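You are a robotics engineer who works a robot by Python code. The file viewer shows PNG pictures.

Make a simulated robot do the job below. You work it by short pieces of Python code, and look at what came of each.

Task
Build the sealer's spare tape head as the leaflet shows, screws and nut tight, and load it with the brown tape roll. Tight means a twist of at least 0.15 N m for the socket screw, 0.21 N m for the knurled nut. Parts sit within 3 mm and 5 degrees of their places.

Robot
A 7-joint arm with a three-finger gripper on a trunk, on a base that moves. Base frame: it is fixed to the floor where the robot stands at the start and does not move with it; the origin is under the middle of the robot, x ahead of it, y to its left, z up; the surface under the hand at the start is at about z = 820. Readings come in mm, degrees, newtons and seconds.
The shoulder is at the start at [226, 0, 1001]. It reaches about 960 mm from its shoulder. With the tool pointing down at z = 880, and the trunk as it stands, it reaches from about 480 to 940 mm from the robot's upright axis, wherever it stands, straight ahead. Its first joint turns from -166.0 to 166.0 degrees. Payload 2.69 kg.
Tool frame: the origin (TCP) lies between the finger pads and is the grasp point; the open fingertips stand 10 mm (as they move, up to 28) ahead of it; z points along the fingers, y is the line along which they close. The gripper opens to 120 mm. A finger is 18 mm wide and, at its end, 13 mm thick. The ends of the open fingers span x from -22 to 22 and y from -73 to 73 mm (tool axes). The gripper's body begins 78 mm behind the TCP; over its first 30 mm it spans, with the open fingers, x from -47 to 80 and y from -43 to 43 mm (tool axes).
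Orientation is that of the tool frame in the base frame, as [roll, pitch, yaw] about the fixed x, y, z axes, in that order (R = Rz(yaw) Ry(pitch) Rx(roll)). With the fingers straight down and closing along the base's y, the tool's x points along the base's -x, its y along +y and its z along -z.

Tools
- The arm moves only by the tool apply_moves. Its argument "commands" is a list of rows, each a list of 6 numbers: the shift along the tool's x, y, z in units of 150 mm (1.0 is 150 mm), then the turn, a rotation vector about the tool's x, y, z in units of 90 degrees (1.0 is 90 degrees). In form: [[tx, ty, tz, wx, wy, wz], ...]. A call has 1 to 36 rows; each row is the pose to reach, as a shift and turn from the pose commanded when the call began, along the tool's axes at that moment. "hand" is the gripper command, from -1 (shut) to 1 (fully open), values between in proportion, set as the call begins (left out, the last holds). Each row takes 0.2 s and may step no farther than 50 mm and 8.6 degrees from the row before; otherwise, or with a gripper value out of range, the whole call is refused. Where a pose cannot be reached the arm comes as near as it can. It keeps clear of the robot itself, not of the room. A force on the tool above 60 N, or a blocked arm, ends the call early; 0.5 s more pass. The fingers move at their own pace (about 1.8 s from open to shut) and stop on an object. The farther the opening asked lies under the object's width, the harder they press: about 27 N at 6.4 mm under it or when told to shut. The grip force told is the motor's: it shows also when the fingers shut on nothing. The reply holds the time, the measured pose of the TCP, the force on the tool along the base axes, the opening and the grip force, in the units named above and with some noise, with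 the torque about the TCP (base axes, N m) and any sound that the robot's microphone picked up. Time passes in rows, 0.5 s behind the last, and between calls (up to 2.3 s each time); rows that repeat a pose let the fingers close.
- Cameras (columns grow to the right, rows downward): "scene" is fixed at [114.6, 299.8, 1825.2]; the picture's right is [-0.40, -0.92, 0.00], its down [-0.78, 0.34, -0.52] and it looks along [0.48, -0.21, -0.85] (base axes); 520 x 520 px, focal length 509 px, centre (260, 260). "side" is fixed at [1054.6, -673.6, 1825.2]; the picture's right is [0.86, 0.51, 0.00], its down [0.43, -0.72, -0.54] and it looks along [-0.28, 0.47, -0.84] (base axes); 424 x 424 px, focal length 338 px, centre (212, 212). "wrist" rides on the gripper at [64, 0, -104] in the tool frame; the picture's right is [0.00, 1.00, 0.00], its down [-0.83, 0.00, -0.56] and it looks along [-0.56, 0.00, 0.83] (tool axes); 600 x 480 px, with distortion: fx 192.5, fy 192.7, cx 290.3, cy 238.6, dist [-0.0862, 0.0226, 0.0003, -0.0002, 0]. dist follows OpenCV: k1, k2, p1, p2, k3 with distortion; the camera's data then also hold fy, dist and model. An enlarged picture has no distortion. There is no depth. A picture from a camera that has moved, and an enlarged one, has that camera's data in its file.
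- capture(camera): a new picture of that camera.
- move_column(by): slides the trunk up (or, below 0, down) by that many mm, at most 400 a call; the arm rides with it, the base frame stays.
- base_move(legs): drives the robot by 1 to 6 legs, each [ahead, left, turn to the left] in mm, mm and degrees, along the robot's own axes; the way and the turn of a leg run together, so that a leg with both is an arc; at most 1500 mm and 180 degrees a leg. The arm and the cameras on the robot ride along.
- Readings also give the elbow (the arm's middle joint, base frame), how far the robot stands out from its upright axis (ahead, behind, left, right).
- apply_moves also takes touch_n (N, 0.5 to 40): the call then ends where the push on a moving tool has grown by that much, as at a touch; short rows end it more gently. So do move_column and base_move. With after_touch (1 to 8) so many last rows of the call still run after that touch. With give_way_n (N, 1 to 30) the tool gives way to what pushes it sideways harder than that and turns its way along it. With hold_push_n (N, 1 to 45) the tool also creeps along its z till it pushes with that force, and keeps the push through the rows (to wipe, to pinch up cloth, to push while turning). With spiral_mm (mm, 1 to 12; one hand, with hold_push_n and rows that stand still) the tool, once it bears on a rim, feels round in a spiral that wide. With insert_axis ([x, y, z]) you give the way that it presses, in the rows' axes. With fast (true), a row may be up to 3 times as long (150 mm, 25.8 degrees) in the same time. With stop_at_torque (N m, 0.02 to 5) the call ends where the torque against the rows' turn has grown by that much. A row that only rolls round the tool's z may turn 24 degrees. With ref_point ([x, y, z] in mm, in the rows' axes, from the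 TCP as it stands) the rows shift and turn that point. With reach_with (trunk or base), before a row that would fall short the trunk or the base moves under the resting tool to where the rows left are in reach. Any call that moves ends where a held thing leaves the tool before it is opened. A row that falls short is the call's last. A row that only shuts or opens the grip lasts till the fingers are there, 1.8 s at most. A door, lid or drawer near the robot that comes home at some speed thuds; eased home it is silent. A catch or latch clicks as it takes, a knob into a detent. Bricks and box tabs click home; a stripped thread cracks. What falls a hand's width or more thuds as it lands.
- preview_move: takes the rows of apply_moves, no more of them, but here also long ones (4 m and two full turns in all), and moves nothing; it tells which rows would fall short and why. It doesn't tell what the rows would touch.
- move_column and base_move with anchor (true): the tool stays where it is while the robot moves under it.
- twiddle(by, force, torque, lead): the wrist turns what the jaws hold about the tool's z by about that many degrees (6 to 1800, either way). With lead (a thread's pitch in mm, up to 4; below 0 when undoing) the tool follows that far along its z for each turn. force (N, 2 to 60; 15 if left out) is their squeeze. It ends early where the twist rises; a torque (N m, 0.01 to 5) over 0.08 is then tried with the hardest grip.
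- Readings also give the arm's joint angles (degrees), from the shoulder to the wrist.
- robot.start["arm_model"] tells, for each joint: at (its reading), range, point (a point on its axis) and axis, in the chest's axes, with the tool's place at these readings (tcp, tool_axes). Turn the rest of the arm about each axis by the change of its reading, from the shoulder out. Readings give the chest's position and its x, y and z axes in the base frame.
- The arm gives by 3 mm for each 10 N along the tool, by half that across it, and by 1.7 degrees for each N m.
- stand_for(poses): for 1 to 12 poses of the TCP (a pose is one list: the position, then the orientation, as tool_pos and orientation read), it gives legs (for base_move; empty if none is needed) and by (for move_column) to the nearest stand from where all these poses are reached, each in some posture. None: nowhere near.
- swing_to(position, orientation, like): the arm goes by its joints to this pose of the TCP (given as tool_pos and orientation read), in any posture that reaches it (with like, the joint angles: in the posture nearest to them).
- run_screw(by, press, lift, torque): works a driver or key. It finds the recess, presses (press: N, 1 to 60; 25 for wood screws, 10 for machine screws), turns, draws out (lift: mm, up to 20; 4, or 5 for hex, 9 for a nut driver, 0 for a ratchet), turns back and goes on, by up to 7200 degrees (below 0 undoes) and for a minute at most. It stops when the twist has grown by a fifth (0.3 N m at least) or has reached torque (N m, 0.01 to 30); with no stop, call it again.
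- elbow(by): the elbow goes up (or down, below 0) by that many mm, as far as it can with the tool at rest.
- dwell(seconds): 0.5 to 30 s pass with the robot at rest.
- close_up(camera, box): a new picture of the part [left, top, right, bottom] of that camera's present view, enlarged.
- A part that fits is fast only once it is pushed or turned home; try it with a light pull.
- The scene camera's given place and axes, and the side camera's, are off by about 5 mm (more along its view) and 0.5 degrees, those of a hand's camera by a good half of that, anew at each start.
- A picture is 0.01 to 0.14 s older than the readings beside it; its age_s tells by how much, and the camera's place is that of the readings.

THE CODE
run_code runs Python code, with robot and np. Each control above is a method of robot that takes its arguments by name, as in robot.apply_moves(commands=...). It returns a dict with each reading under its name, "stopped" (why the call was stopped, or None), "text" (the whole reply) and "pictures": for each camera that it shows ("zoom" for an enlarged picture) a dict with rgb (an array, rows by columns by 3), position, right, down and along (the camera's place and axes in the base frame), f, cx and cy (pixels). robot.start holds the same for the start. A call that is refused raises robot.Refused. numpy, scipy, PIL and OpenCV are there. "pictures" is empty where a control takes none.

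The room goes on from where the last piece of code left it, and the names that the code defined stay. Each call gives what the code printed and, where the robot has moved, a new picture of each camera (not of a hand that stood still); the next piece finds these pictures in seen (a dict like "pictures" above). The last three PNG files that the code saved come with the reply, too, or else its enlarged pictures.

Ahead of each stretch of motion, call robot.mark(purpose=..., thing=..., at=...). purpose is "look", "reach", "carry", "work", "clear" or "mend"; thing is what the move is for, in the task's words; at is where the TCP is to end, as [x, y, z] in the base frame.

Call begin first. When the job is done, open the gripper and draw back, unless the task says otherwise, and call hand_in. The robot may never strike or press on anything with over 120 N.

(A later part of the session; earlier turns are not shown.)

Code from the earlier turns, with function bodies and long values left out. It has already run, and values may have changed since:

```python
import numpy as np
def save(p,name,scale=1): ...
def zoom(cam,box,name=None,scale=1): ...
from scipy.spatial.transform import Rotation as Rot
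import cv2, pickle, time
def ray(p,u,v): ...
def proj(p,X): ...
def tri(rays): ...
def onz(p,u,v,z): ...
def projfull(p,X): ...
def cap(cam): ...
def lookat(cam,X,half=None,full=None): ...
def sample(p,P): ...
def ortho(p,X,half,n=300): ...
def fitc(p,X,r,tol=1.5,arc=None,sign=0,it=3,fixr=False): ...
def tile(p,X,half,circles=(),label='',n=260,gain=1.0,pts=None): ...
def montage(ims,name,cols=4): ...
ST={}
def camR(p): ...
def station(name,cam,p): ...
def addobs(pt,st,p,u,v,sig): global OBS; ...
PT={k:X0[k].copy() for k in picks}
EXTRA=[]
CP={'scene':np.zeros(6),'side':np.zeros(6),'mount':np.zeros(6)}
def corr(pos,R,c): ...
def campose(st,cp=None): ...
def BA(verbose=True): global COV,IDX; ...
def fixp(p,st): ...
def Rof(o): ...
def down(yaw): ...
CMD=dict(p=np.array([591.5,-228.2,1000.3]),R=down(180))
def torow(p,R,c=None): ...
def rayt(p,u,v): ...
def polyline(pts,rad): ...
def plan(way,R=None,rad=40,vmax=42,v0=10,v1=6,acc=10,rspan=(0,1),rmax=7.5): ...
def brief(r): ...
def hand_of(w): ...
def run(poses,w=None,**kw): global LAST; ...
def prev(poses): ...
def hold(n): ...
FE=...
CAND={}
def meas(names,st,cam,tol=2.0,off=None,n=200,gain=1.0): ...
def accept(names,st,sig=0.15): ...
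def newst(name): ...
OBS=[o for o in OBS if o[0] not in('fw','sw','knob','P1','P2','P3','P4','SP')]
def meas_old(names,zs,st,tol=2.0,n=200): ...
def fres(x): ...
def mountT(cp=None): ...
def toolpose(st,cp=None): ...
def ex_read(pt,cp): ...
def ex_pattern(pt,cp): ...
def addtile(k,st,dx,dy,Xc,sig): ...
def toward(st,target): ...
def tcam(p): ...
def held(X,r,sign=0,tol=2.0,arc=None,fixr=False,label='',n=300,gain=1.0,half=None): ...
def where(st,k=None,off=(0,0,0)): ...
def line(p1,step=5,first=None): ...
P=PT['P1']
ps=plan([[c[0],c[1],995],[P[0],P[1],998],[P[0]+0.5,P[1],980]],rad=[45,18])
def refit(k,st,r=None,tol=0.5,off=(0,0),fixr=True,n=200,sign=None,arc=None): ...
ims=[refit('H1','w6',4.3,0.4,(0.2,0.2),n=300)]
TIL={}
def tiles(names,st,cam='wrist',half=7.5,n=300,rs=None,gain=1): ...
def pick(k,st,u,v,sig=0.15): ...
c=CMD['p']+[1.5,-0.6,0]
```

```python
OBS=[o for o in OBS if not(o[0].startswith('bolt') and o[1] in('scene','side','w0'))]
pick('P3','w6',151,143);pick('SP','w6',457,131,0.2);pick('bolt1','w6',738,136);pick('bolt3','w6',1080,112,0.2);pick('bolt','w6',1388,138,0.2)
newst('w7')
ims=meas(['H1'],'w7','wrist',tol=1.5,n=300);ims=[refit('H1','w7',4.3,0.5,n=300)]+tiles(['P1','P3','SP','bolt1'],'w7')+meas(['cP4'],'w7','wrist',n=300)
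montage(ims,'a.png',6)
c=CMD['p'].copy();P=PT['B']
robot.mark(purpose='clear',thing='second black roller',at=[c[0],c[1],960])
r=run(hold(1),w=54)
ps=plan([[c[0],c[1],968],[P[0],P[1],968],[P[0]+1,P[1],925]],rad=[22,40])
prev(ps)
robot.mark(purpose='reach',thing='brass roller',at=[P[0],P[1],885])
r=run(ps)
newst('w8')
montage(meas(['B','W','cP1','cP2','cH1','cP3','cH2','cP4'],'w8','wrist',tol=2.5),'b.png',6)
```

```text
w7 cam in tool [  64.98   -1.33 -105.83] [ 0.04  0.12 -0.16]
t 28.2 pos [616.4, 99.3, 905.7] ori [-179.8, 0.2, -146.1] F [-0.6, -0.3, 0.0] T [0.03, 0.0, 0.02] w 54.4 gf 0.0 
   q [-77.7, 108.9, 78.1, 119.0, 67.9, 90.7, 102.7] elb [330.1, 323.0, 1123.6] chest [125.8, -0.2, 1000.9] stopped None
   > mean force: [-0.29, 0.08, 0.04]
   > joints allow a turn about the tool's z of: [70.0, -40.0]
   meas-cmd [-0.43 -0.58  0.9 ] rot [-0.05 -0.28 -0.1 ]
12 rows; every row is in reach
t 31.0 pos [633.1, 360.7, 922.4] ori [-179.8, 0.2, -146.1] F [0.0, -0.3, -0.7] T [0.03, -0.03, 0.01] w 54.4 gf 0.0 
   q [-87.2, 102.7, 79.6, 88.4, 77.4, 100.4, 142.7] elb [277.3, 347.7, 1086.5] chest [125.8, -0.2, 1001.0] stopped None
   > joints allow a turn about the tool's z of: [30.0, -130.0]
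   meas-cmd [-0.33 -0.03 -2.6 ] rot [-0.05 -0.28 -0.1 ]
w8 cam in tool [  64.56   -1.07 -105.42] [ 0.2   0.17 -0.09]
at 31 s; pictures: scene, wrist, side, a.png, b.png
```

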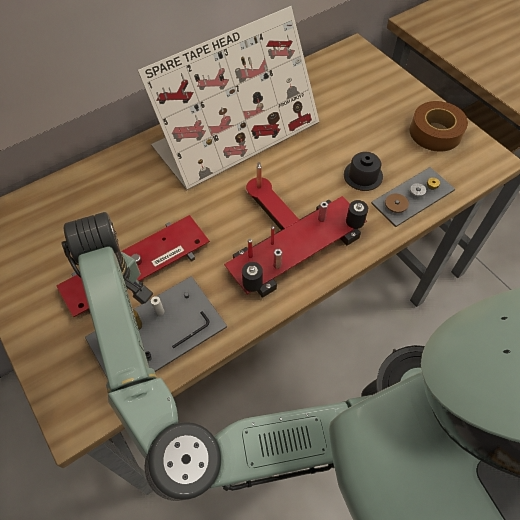

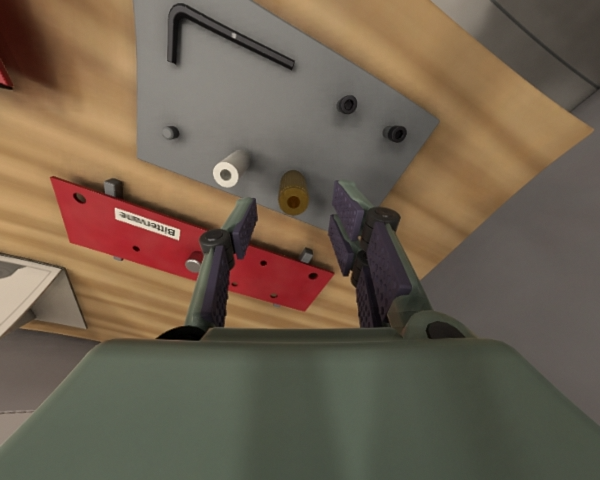

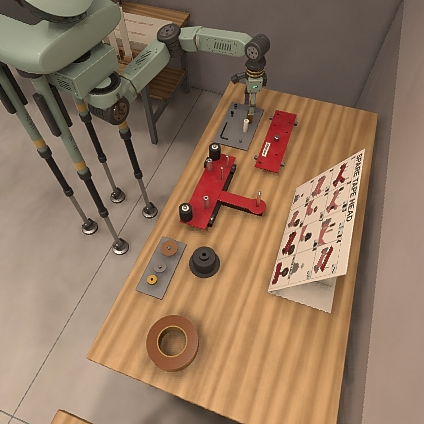

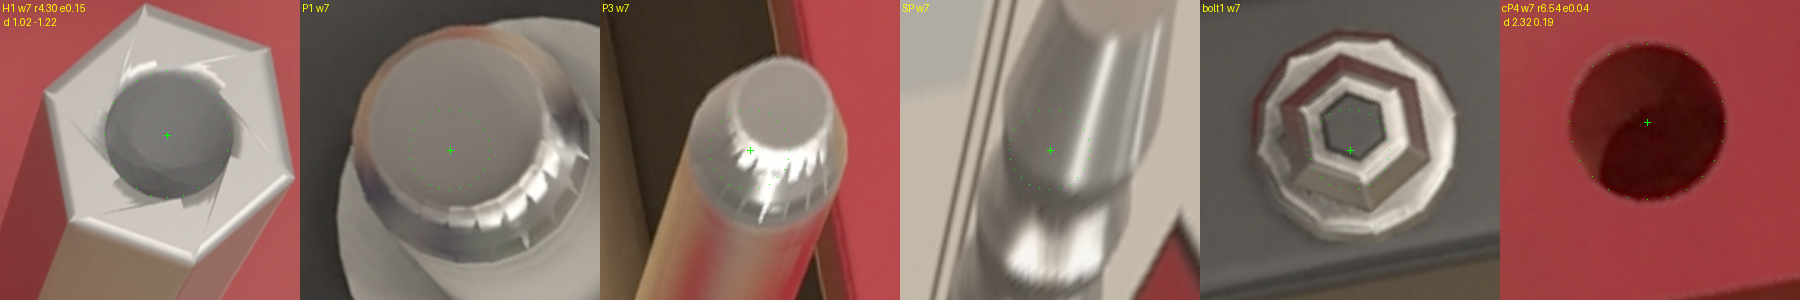

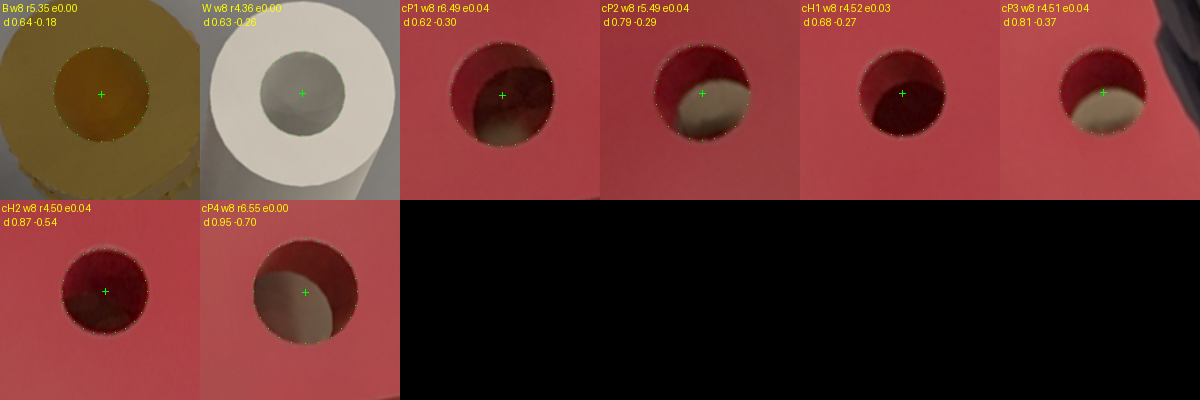

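```python
accept(['B','W','cP1','cP2','cH1','cP3','cH2','cP4'],'w8',0.1)
accept(['cP4'],'w7',0.15);pick('P1','w7',456,122);pick('P3','w7',781,105);pick('bolt1','w7',1352,125)
p,u,v,C,rr,e=CAND[('H1','w7')];X=C+[0.15,-0.15,0];u,v=proj(p,X);addobs('H1','w7',p,u,v,0.15/130)
def ex_read(pt,cp):
    r=[]
    for st,s_ in ST.items():
        if s_['cam']=='wrist':
            T,Rt=toolpose(st,cp);rd=s_['read']
            r+=list((T-np.array(rd['tool_pos']))/1.2)+list(Rot.from_matrix(Rt@Rof(rd['orientation']).T).as_rotvec(degrees=True)/0.12)
    return np.array(r)
EXTRA[0]=ex_read
t=time.time();sd=BA();print(time.time()-t)
for st in ST:
    if st[0]=='w':
        T,Rt=toolpose(st);print(st,'corr',CP[st],'T-cmd',T-ST[st]['cmd']['p'],'T-read',T-ST[st]['read']['tool_pos'])
d=where('w8','B')
```

```text
cost 35.1 n 142
scene [ 0.81  4.28  8.01  0.19 -0.17  0.35] sd [1.04 1.37 1.02 0.07 0.05 0.04]
side [ 3.13 -0.92  4.45  0.13 -0.04  0.16] sd [1.63 1.41 1.58 0.06 0.07 0.06]
mount [-1.79  1.52  2.89 -0.13  0.03 -0.04] sd [0.59 0.64 0.69 0.07 0.05 0.06]
w6 [-0.5   0.01  0.6  -0.06  0.02 -0.02] sd [0.31 0.3  0.25 0.06 0.06 0.05]
w7 [ 0.68 -0.34  1.12  0.06 -0.01 -0.02] sd [0.31 0.29 0.29 0.06 0.07 0.07]
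w8 [ 0.11 -0.36 -0.03 -0.05  0.04 -0.  ] sd [0.31 0.31 0.29 0.06 0.06 0.05]
7.896559238433838
w0 corr [-0.38  0.44 -0.97  0.01  0.02  0.06] T-cmd [-0.22  0.19 -0.62] T-read [ 0.08 -0.81  0.28]
w1 corr [ 0.06 -0.34 -0.29  0.02  0.04 -0.09] T-cmd [ 0.26 -0.53 -1.47] T-read [ 0.46  0.47 -0.67]
w2 corr [-0.06  0.67 -0.61 -0.04 -0.03  0.04] T-cmd [ 0.23  0.36 -1.22] T-read [ 0.21 -0.94 -0.74]
w3 corr [ 0.29  0.08 -0.74 -0.02  0.02 -0.02] T-cmd [-0.43 -0.72 -0.75] T-read [ 0.45  0.51 -0.95]
w4 corr [-0.13 -0.02  0.45  0.02 -0.03  0.04] T-cmd [ 0.04 -0.5   0.91] T-read [-0.38 -0.16  0.21]
w5 corr [-0.17 -0.05  0.55  0.04 -0.06 -0.  ] T-cmd [-1.41 -0.11  0.32] T-read [ 0.62 -0.18  0.02]
w6 corr [-0.5   0.01  0.6  -0.06  0.02 -0.02] T-cmd [-1.7  -0.11  0.9 ] T-read [ 1.12  0.37 -0.1 ]
w7 corr [ 0.68 -0.34  1.12  0.06 -0.01 -0.02] T-cmd [-1.33 -0.46  1.91] T-read [-1.    0.02  1.01]
w8 corr [ 0.11 -0.36 -0.03 -0.05  0.04 -0.  ] T-cmd [-1.56 -0.29 -1.11] T-read [-1.22 -0.26  1.49]
tool [631.88 360.44 923.89] -cmd [-1.56 -0.29 -1.11] rot [ 0.   -0.17 -0.15]
B [632.89 360.98 881.33] minus held point [  1.01   0.54 -42.56]
at 31 s; pictures: none, as the robot has not moved
```

```python
g=toward('w8',[PT['B'][0],PT['B'][1],885.3]);print(g-CMD['p'])
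r=run(plan([[g[0],g[1],g[2]+20],g],rad=15))
r=run(hold(1),w=10)
a=held([0,0,4.0],5.35,0,label='bore');b=held([0,0,4.0],12,0,label='top',tol=1.5)
zoom('wrist',[235,150,355,246],'a.png',1.6)
montage([a[2],b[2]],'b.png',2)
```

```text
[  1.01   0.54 -38.59]
t 32.1 pos [633.3, 361.0, 886.0] ori [-179.9, 0.2, -146.1] F [-0.8, 0.7, -1.2] T [-0.01, -0.02, 0.02] w 54.4 gf 0.1 
   q [-87.7, 99.9, 82.2, 90.6, 80.0, 97.5, 141.9] elb [273.0, 351.9, 1065.5] chest [125.8, -0.2, 1001.0] stopped None
   > joints allow a turn about the tool's z of: [30.0, -180.0]
   meas-cmd [-1.15 -0.27 -0.41] rot [ 0.03 -0.22 -0.1 ]
t 33.3 pos [633.4, 360.9, 886.3] ori [-180.0, 0.1, -146.1] F [0.3, -0.2, 0.3] T [0.0, 0.03, 0.0] w 23.4 gf 26.8 
   q [-87.7, 99.9, 82.2, 90.6, 80.0, 97.5, 141.9] elb [273.0, 351.9, 1065.5] chest [125.8, -0.2, 1001.0] stopped None
   > mean force: [0.0, 0.0, 0.22]
   > joints allow a turn about the tool's z of: [30.0, -180.0]
   meas-cmd [-1.05 -0.37 -0.11] rot [ 0.06 -0.08 -0.1 ]
bore centre on plane [0.09 0.38 4.  ] r 5.321 e 0.006 -> with r 5.35 : [-0.24  0.4   4.58]
top centre on plane [0.11 0.4  4.  ] r 11.933 e 0.034 -> with r 12 : [-0.23  0.42  4.6 ]
at 33 s; pictures: scene, wrist, side, a.png, b.png
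```

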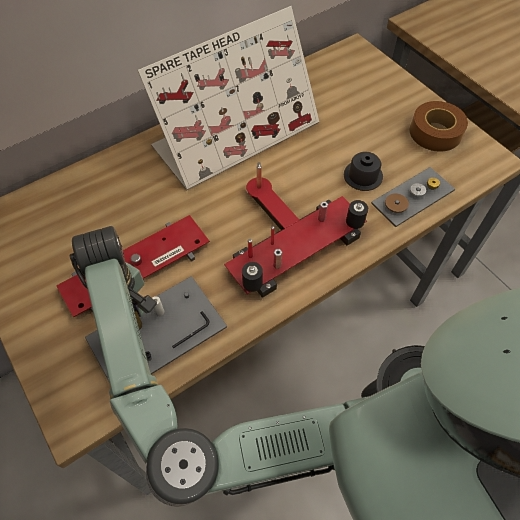

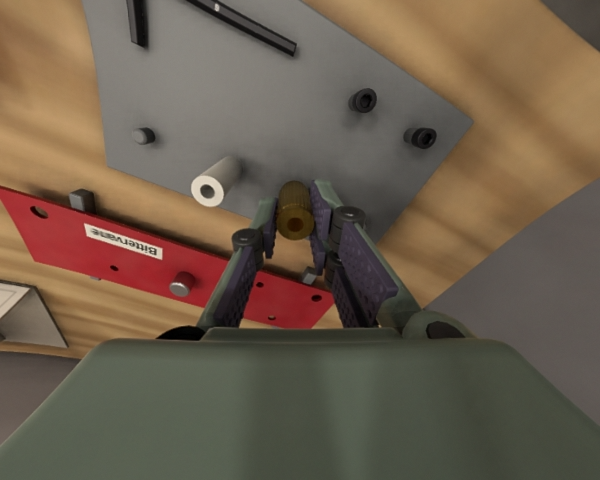

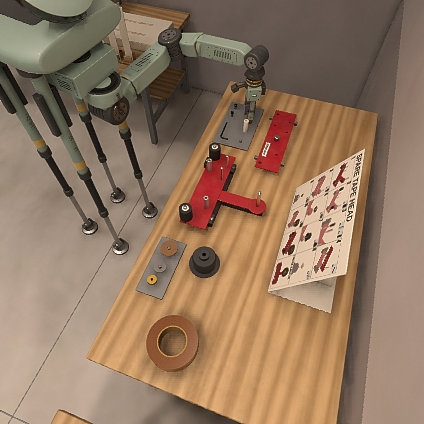

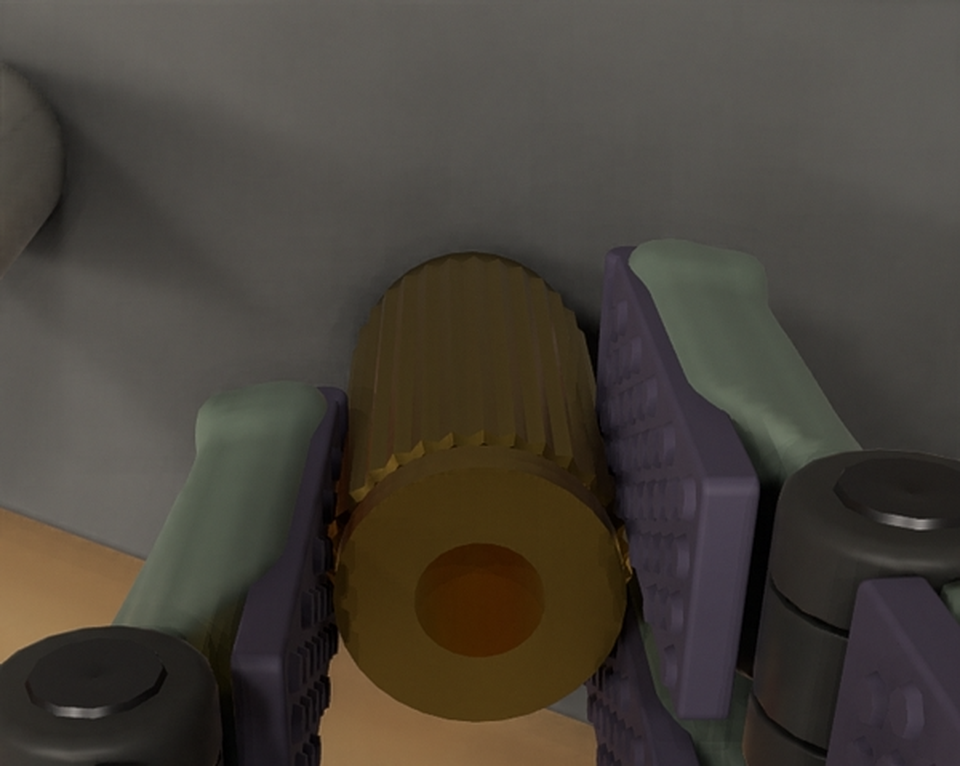

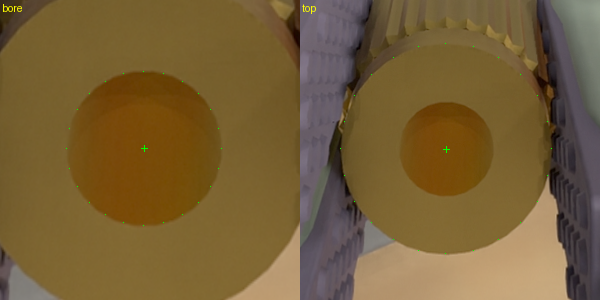

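```python
c=CMD['p'].copy();P=PT['P2']
ps=plan([[c[0],c[1],996],[P[0],P[1],999],[P[0]+1.4,P[1]-0.2,981]],rad=[45,18])
prev(ps)
robot.mark(purpose='carry',thing='brass roller',at=[P[0],P[1],908])
r=run(ps)
newst('w9')
ims=meas(['H1','H2','cP4','cH2','W'],'w9','wrist',tol=2,n=300)
ims[0]=refit('H1','w9',4.3,0.5,n=300)
montage(ims+tiles(['P1','P3','SP','bolt1','bolt'],'w9'),'a.png',5)
a=held([0,0,4.6],5.35,0,label='bore');c=held([0,0,59.6],12,0,arc=(-50,50),fixr=True,label='bottom',gain=1.5)
```

```text
13 rows; every row is in reach
t 36.4 pos [680.9, 75.1, 980.2] ori [-180.0, 0.1, -146.1] F [0.4, -0.4, -1.8] T [0.01, -0.02, 0.0] w 23.4 gf 27.2 
   q [-65.7, 113.6, 76.1, 101.8, 64.0, 97.6, 105.4] elb [393.5, 283.6, 1151.6] chest [125.9, -0.2, 1001.3] stopped None
   > joints allow a turn about the tool's z of: [70.0, -280.0]
   meas-cmd [-1.25 -1.68 -0.8 ] rot [ 0.06 -0.08 -0.1 ]
w9 cam in tool [  63.83   -0.96 -104.31] [ 0.02  0.12 -0.19]
bore centre on plane [-0.28  0.43  4.6 ] r 5.357 e 0.002 -> with r 5.35 : [-0.2   0.43  4.46]
bottom centre on plane [-0.37  0.49 59.6 ] r 12 e 0.001 -> with r 12 : [-0.37  0.49 59.6 ]
at 36 s; pictures: scene, wrist, side, a.png
```

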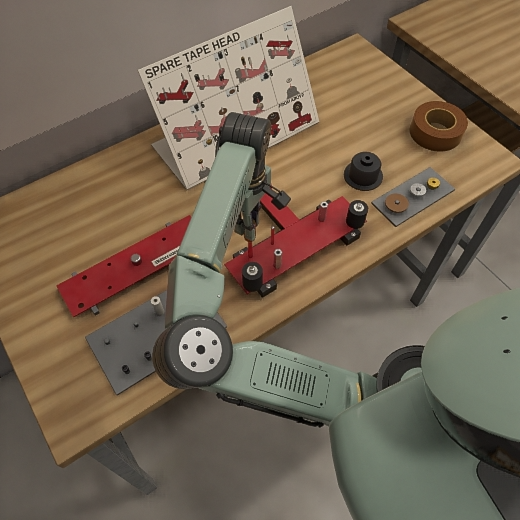

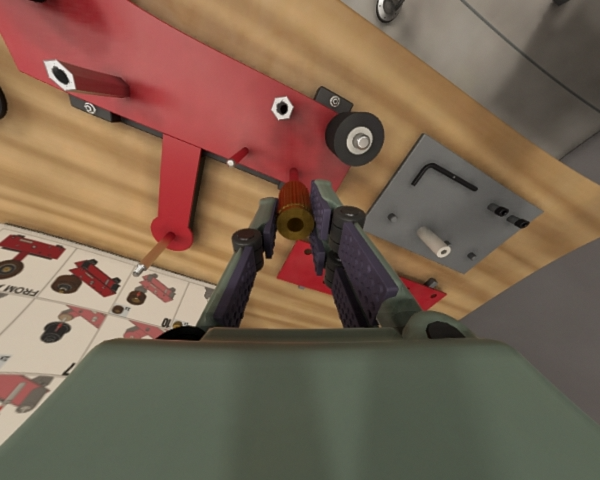

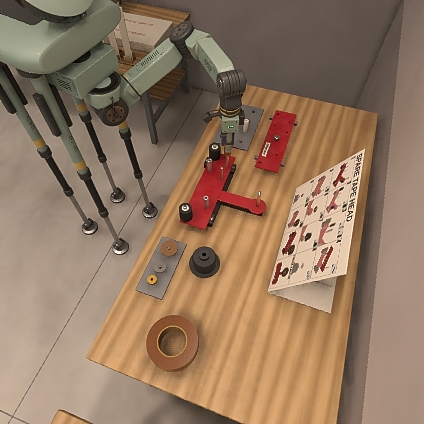

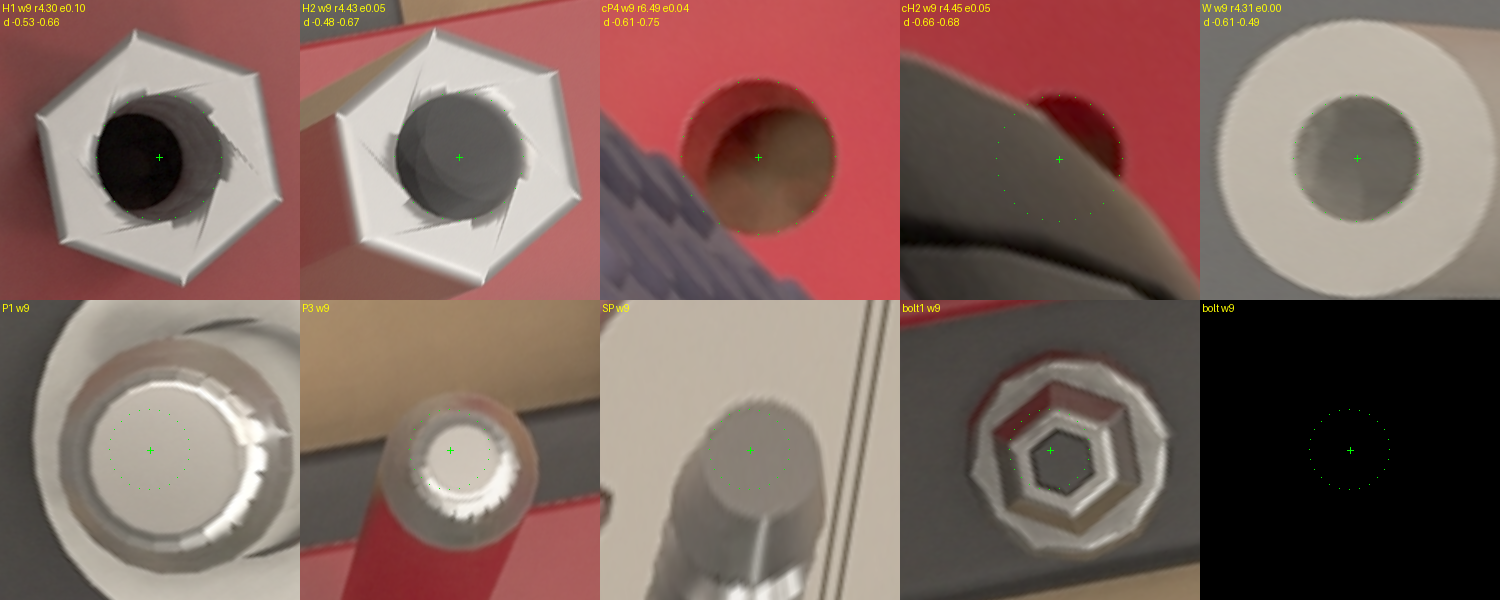

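```python
accept(['H1','H2','cP4','W'],'w9',0.12)
pick('P1','w9',166,460);pick('P3','w9',463,458);pick('SP','w9',763,457,0.2);pick('bolt1','w9',1061,461)
sd=BA(False);d=where('w9','P2',[-0.35,0.5,59.5])
if np.linalg.norm(d[:2])<2.5:
    c=CMD['p']+[d[0],d[1],0]
    r=run(line([c[0],c[1],906.3],5,first=[c[0],c[1],978]),touch_n=10)
    zoom('wrist',[215,130,375,258],'b.png',1.5)
```

```text
tool [681.3   75.87 980.82] -cmd [-0.85 -0.92 -0.18] rot [ 0.07 -0.16 -0.12]
P2 [680.88  76.73 913.37] minus held point [-0.6   0.18 -7.95]
t 39.9 pos [680.6, 76.8, 906.8] ori [-180.0, 0.1, -146.2] F [0.4, 0.1, 0.3] T [0.02, 0.02, -0.01] w 23.4 gf 27.4 
   q [-66.3, 108.9, 82.4, 107.6, 69.8, 91.2, 103.4] elb [393.4, 296.7, 1122.0] chest [126.7, 0.2, 1001.4] stopped None
   > joints allow a turn about the tool's z of: [70.0, -280.0]
   meas-cmd [-0.95 -0.16  0.5 ] rot [ 0.06 -0.08 -0.2 ]
at 40 s; pictures: scene, wrist, side, b.png
```

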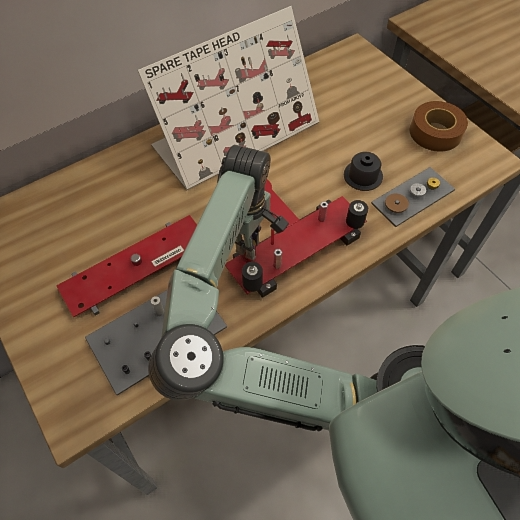

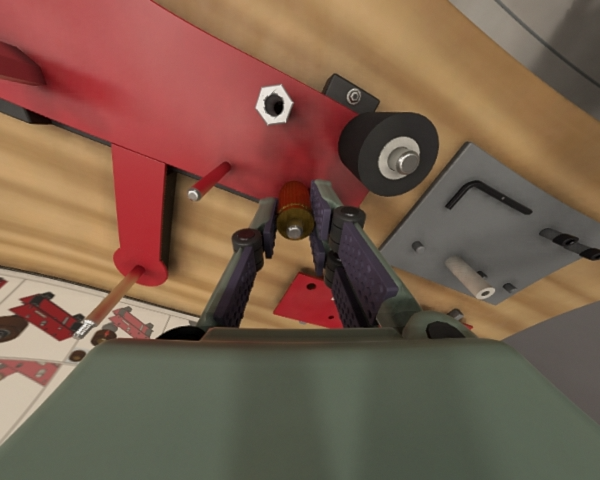

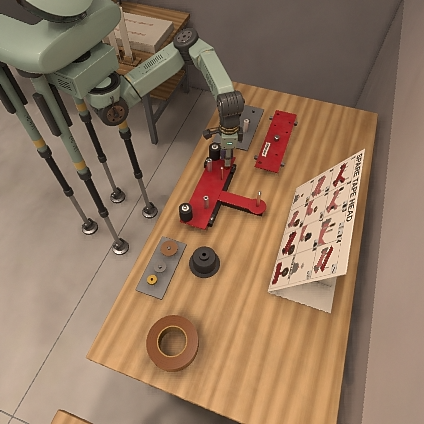

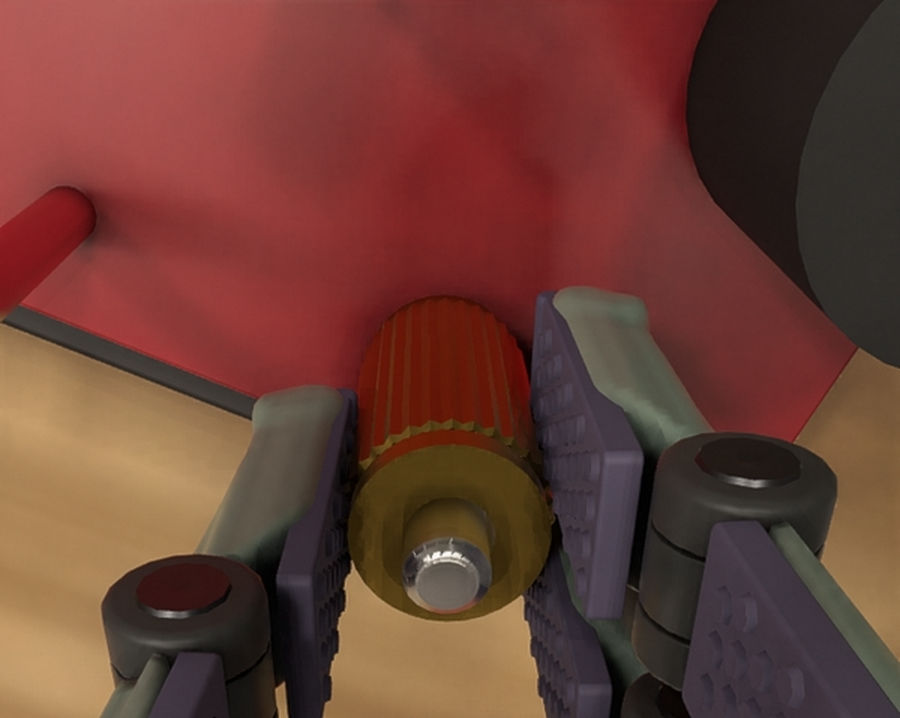

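```python
newst('w10')
ims=meas(['H1','cP4','W'],'w10','wrist',tol=2,n=300)
montage(ims+tiles(['P1','P2','P3','SP','bolt1'],'w10'),'a.png',4)
c=CMD['p'].copy();P=PT['W']
robot.mark(purpose='clear',thing='brass roller',at=[c[0],c[1],960])
r=run(hold(1),w=38)
ps=plan([[c[0],c[1],968],[P[0],P[1],968],[P[0]+1.2,P[1]+0.3,925]],rad=[22,40])
prev(ps)
robot.mark(purpose='reach',thing='white roller',at=[P[0],P[1],885])
r=run(ps)
newst('w11')
montage(meas(['W','cP1','cP2','cH1','cP3','cH2','cP4'],'w11','wrist',tol=2.5),'b.png',7)
```

```text
w10 cam in tool [  64.     -1.68 -103.41] [ 0.05  0.1  -0.25]
t 40.5 pos [680.2, 77.1, 906.5] ori [-180.0, 0.2, -146.2] F [0.0, -0.5, 1.3] T [0.0, -0.03, -0.04] w 37.4 gf 0.1 
   q [-66.4, 108.9, 82.5, 107.7, 69.9, 91.1, 103.3] elb [393.9, 296.7, 1122.8] chest [126.9, 0.2, 1001.3] stopped None
   > mean force: [-0.35, 0.29, 0.27]
   > joints allow a turn about the tool's z of: [70.0, -280.0]
   meas-cmd [-1.35  0.14  0.2 ] rot [ 0.11 -0.17 -0.2 ]
12 rows; every row is in reach
t 43.2 pos [643.2, 307.0, 924.5] ori [-180.0, 0.1, -146.2] F [0.2, 1.5, 0.2] T [-0.02, 0.02, -0.02] w 37.4 gf 0.0 
   q [-85.4, 104.6, 80.1, 94.5, 74.6, 98.3, 134.7] elb [287.4, 341.8, 1097.9] chest [127.0, 0.3, 1001.3] stopped None
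   > joints allow a turn about the tool's z of: [40.0, -90.0]
   meas-cmd [-1.26  0.95 -0.5 ] rot [ 0.06 -0.08 -0.2 ]
w11 cam in tool [  64.3    -1.6  -105.41] [ 0.01  0.21 -0.31]
at 43 s; pictures: scene, wrist, side, a.png, b.png
```

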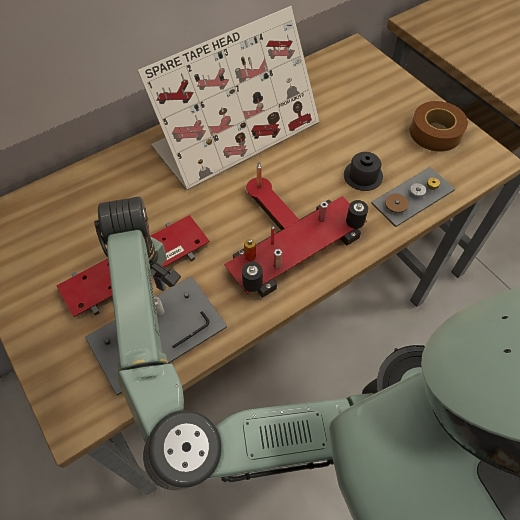

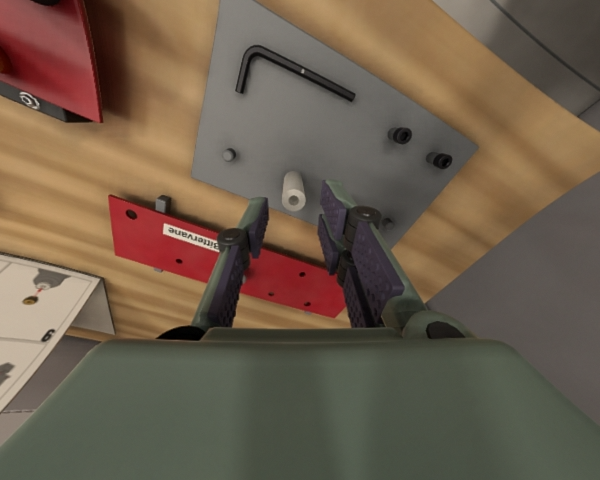

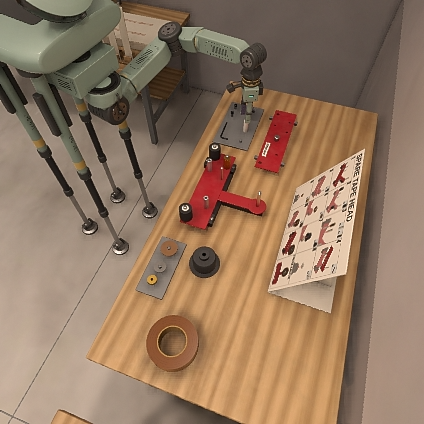

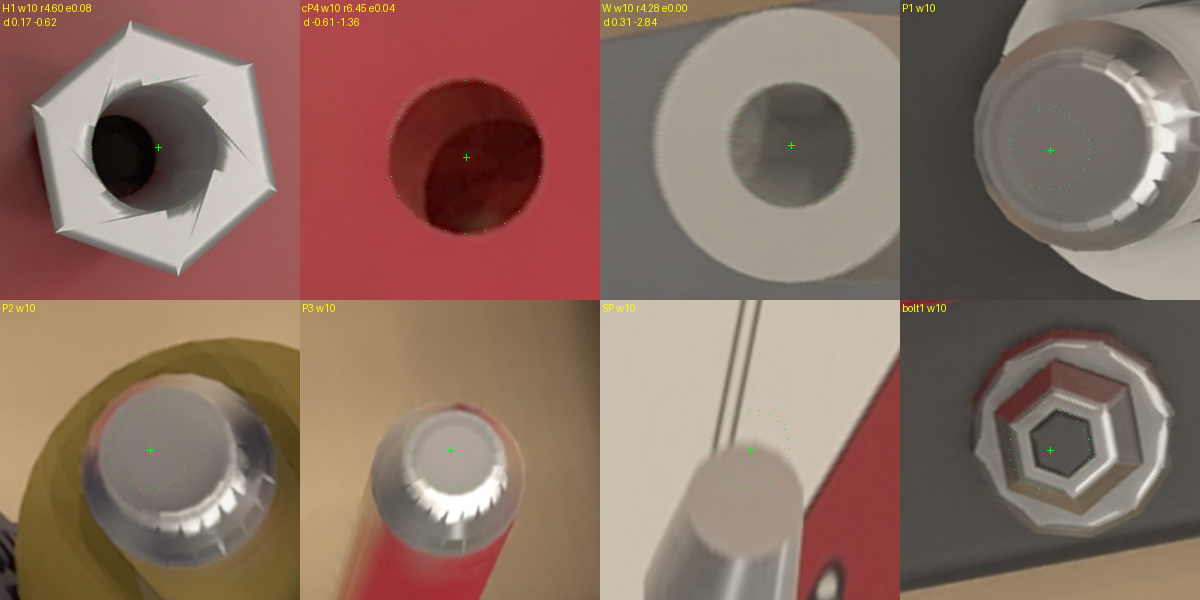

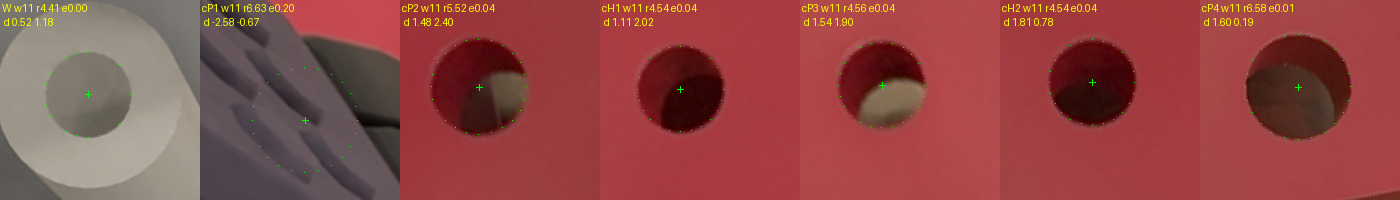

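```python
accept(['cP4','W'],'w10',0.15)
p=CAND[('H1','w10')][0];X=PT['H1']+[(150-147.7)/14.56,-(154.3-150)/14.56,0];u,v=proj(p,X);addobs('H1','w10',p,u,v,0.1/110)
pick('P1','w10',1071,146);pick('P2','w10',164,450);pick('P3','w10',454,454);pick('SP','w10',746,499,0.25);pick('bolt1','w10',1063,443)
accept(['W','cP2','cH1','cP3','cH2','cP4'],'w11',0.1)
sd=BA();d=where('w11','W')
g=toward('w11',[PT['W'][0],PT['W'][1],885.3]);print(g-CMD['p'])
r=run(plan([[g[0],g[1],g[2]+20],g],rad=15))
r=run(hold(1),w=6)
a=held([0,0,4.3],4.35,0,label='bore');b=held([0,0,4.3],9.5,0,label='top',tol=1.5);c=held([0,0,59.3],9.5,0,arc=(-50,50),fixr=True,label='bottom')
zoom('wrist',[235,150,355,246],'a.png',1.6)
```

```text
cost 45.5 n 164
scene [ 0.79  4.46  7.92  0.2  -0.17  0.36] sd [0.99 1.32 0.97 0.07 0.05 0.04]
side [ 3.22 -0.4   4.05  0.14 -0.05  0.16] sd [1.58 1.37 1.53 0.06 0.07 0.06]
mount [-1.93  1.53  3.1  -0.14  0.02 -0.03] sd [0.54 0.59 0.65 0.06 0.05 0.05]
w9 [ 0.24  0.53  0.35 -0.02 -0.01 -0.  ] sd [0.26 0.26 0.22 0.06 0.05 0.04]
w10 [ 0.31  0.44 -0.65 -0.06  0.07  0.  ] sd [0.24 0.25 0.22 0.06 0.05 0.05]
w11 [-0.5  -0.93  0.95  0.05 -0.05  0.05] sd [0.29 0.29 0.26 0.06 0.06 0.04]
tool [643.14 306.   924.77] -cmd [-1.31 -0.05 -0.23] rot [ 0.05 -0.11 -0.15]
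W [643.33 305.93 881.26] minus held point [  0.18  -0.07 -43.5 ]
[  0.18  -0.07 -39.47]
t 44.4 pos [644.6, 305.1, 885.1] ori [-180.0, 0.2, -146.2] F [-0.2, 0.3, -0.7] T [0.02, 0.03, 0.01] w 37.4 gf 0.0 
   q [-85.7, 101.7, 83.0, 96.7, 77.6, 95.3, 133.8] elb [286.5, 348.5, 1076.9] chest [126.9, 0.2, 1001.3] stopped None
   > joints allow a turn about the tool's z of: [40.0, -140.0]
   meas-cmd [-0.04 -0.88 -0.43] rot [ 0.11 -0.17 -0.2 ]
t 45.4 pos [644.6, 305.1, 885.0] ori [-180.0, 0.2, -146.2] F [0.3, -0.8, -0.1] T [0.01, -0.02, -0.01] w 18.1 gf 27.0 
   q [-85.7, 101.6, 83.0, 96.7, 77.6, 95.3, 133.8] elb [286.5, 348.5, 1076.9] chest [126.9, 0.2, 1001.3] stopped None
   > mean force: [0.04, -0.23, -0.02]
   > joints allow a turn about the tool's z of: [40.0, -140.0]
   meas-cmd [-0.04 -0.88 -0.53] rot [ 0.11 -0.17 -0.2 ]
bore centre on plane [-0.01  0.34  4.3 ] r 4.414 e 0.004 -> with r 4.35 : [0.88 0.29 2.76]
top centre on plane [0.03 0.36 4.3 ] r 9.575 e 0.007 -> with r 9.5 : [0.5  0.33 3.47]
bottom centre on plane [ 0.23  0.34 59.3 ] r 9.5 e 0.002 -> with r 9.5 : [ 0.23  0.34 59.3 ]
at 45 s; pictures: scene, wrist, side, a.png
```

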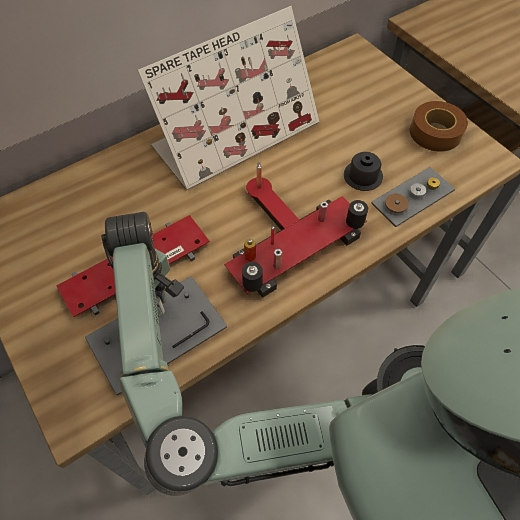

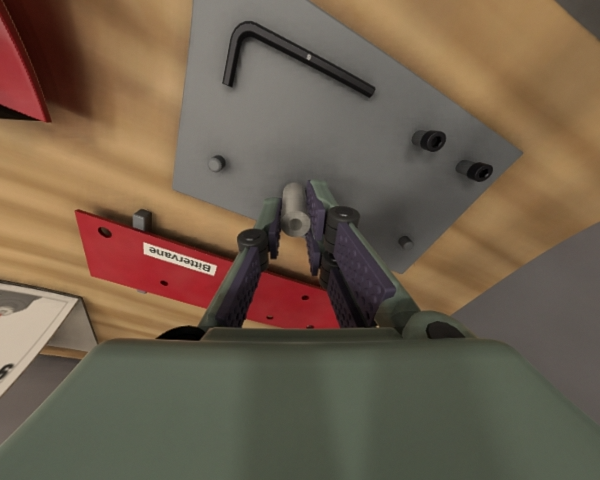

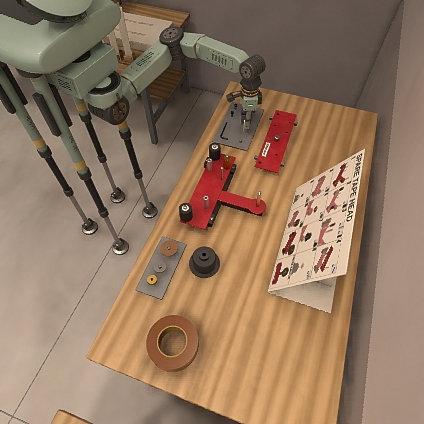

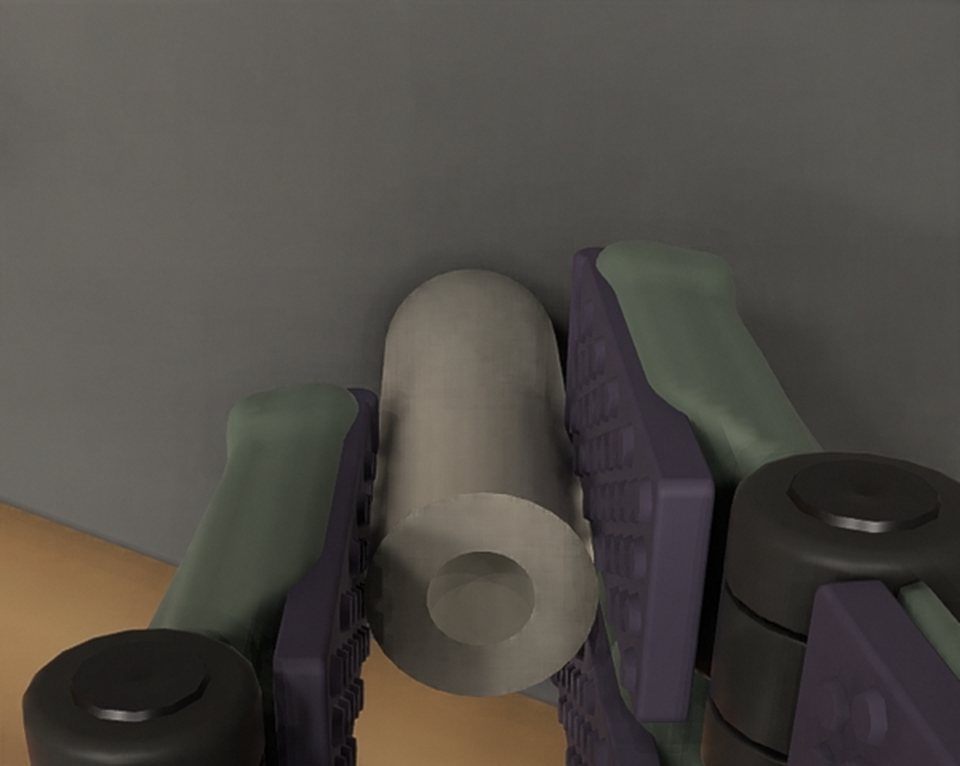

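```python
c=CMD['p'].copy();P=PT['P3'];off=CMD['R']@np.array([0.5,0.33,0])
ps=plan([[c[0],c[1],996],[P[0],P[1],999],[P[0]-off[0]+0.9,P[1]-off[1]+0.7,980]],rad=[45,18])
prev(ps)
robot.mark(purpose='carry',thing='white roller',at=[P[0],P[1],907])
r=run(ps)
newst('w12')
ims=meas(['H1','H2','cP4'],'w12','wrist',tol=2,n=300)
montage(ims+tiles(['P1','P2','P4','SP','bolt1','bolt','bolt3'],'w12'),'a.png',5)
b=held([0,0,3.5],9.5,0,label='top',tol=1.5);c=held([0,0,58.5],9.5,0,arc=(-50,50),fixr=True,label='bottom')
```

```text
14 rows; every row is in reach
t 48.7 pos [693.9, 18.7, 979.9] ori [-180.0, 0.1, -146.1] F [0.8, -0.1, 0.0] T [-0.01, -0.03, 0.0] w 18.1 gf 27.5 
   q [-57.7, 113.0, 76.4, 100.8, 64.8, 98.0, 98.5] elb [430.2, 257.1, 1150.5] chest [126.9, 0.2, 1001.0] stopped None
   > joints allow a turn about the tool's z of: [80.0, -270.0]
   meas-cmd [ 0.43  0.14 -0.1 ] rot [ 0.06 -0.08 -0.1 ]
w12 cam in tool [  65.13    0.52 -103.71] [ 0.03  0.1  -0.23]
top centre on plane [0.45 0.34 3.5 ] r 9.504 e 0.006 -> with r 9.5 : [0.48 0.34 3.45]
bottom centre on plane [ 0.5   0.37 58.5 ] r 9.5 e 0.0 -> with r 9.5 : [ 0.5   0.37 58.5 ]
at 49 s; pictures: scene, wrist, side, a.png
```

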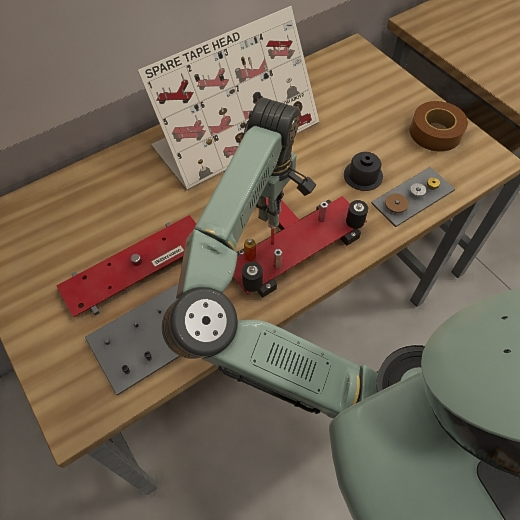

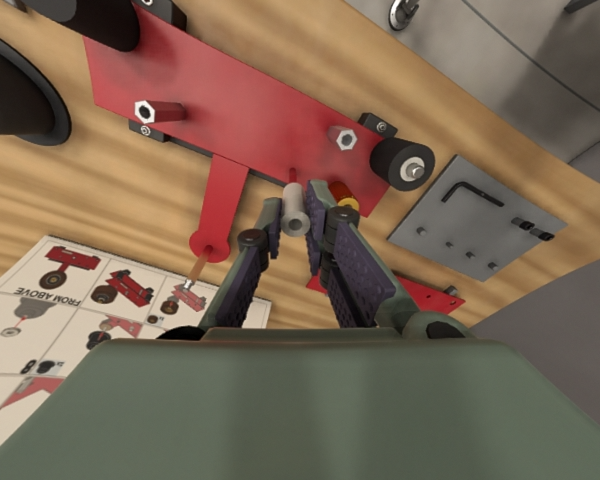

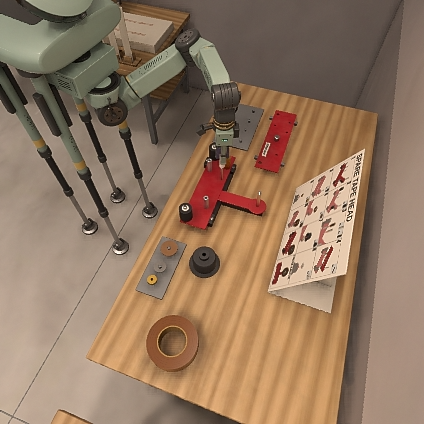

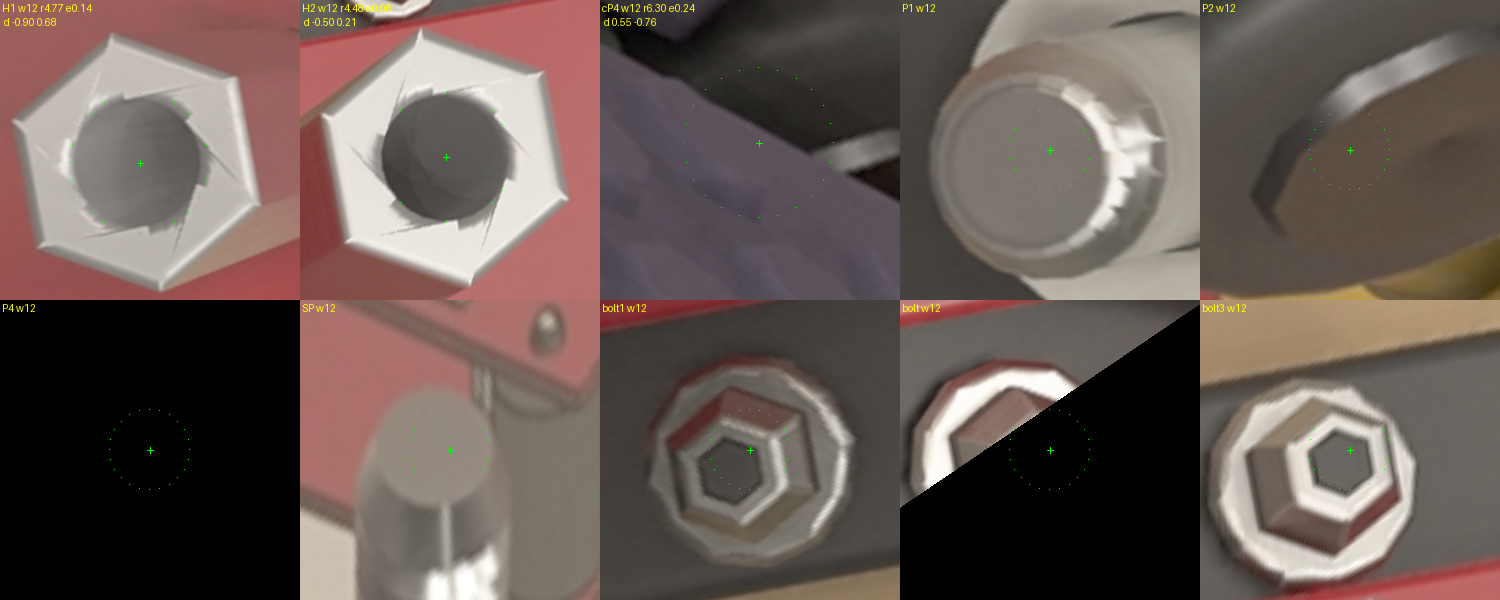

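```python
def pickc(k,st,u,v,n=300,sig=0.1):
    p=CAND[(k,st)][0];r=FE[k][0];half=max(r*1.5,r+6);s=2*half/n;u%=n;v%=n
    X=PT[k]+[-(v-n/2)*s,-(u-n/2)*s,0];uu,vv=proj(p,X);addobs(k,st,p,uu,vv,sig/((X-p['position'])@p['along']))
pickc('H1','w12',136.5,162.3);pickc('H2','w12',445,157.5)
pick('P1','w12',1026,166);pick('SP','w12',434,446,0.2);pick('bolt1','w12',731,470);pick('bolt3','w12',1340,462)
sd=BA(False);d=where('w12','P3',[0.5,0.37,58.5])
if np.linalg.norm(d[:2])<2.5:
    c=CMD['p']+[d[0],d[1],0]
    r=run(line([c[0],c[1],905.2],5,first=[c[0],c[1],977]),touch_n=10)
    zoom('wrist',[215,130,375,258],'b.png',1.5)
```

```text
tool [692.79  18.77 979.22] -cmd [-0.68  0.21 -0.78] rot [ 0.02 -0.16 -0.12]
P3 [691.91  17.79 913.39] minus held point [-0.42 -1.03 -7.33]
t 52.3 pos [691.7, 17.2, 906.1] ori [-180.0, 0.2, -146.2] F [0.1, -0.2, 3.0] T [0.0, -0.02, 0.0] w 18.1 gf 26.9 
   q [-58.1, 107.9, 82.1, 106.5, 70.8, 92.1, 96.2] elb [437.1, 273.0, 1118.1] chest [126.7, 0.2, 1001.1] stopped None
   > joints allow a turn about the tool's z of: [80.0, -270.0]
   meas-cmd [-1.35 -0.34  0.9 ] rot [ 0.11 -0.17 -0.2 ]
at 52 s; pictures: scene, wrist, side, b.png
```

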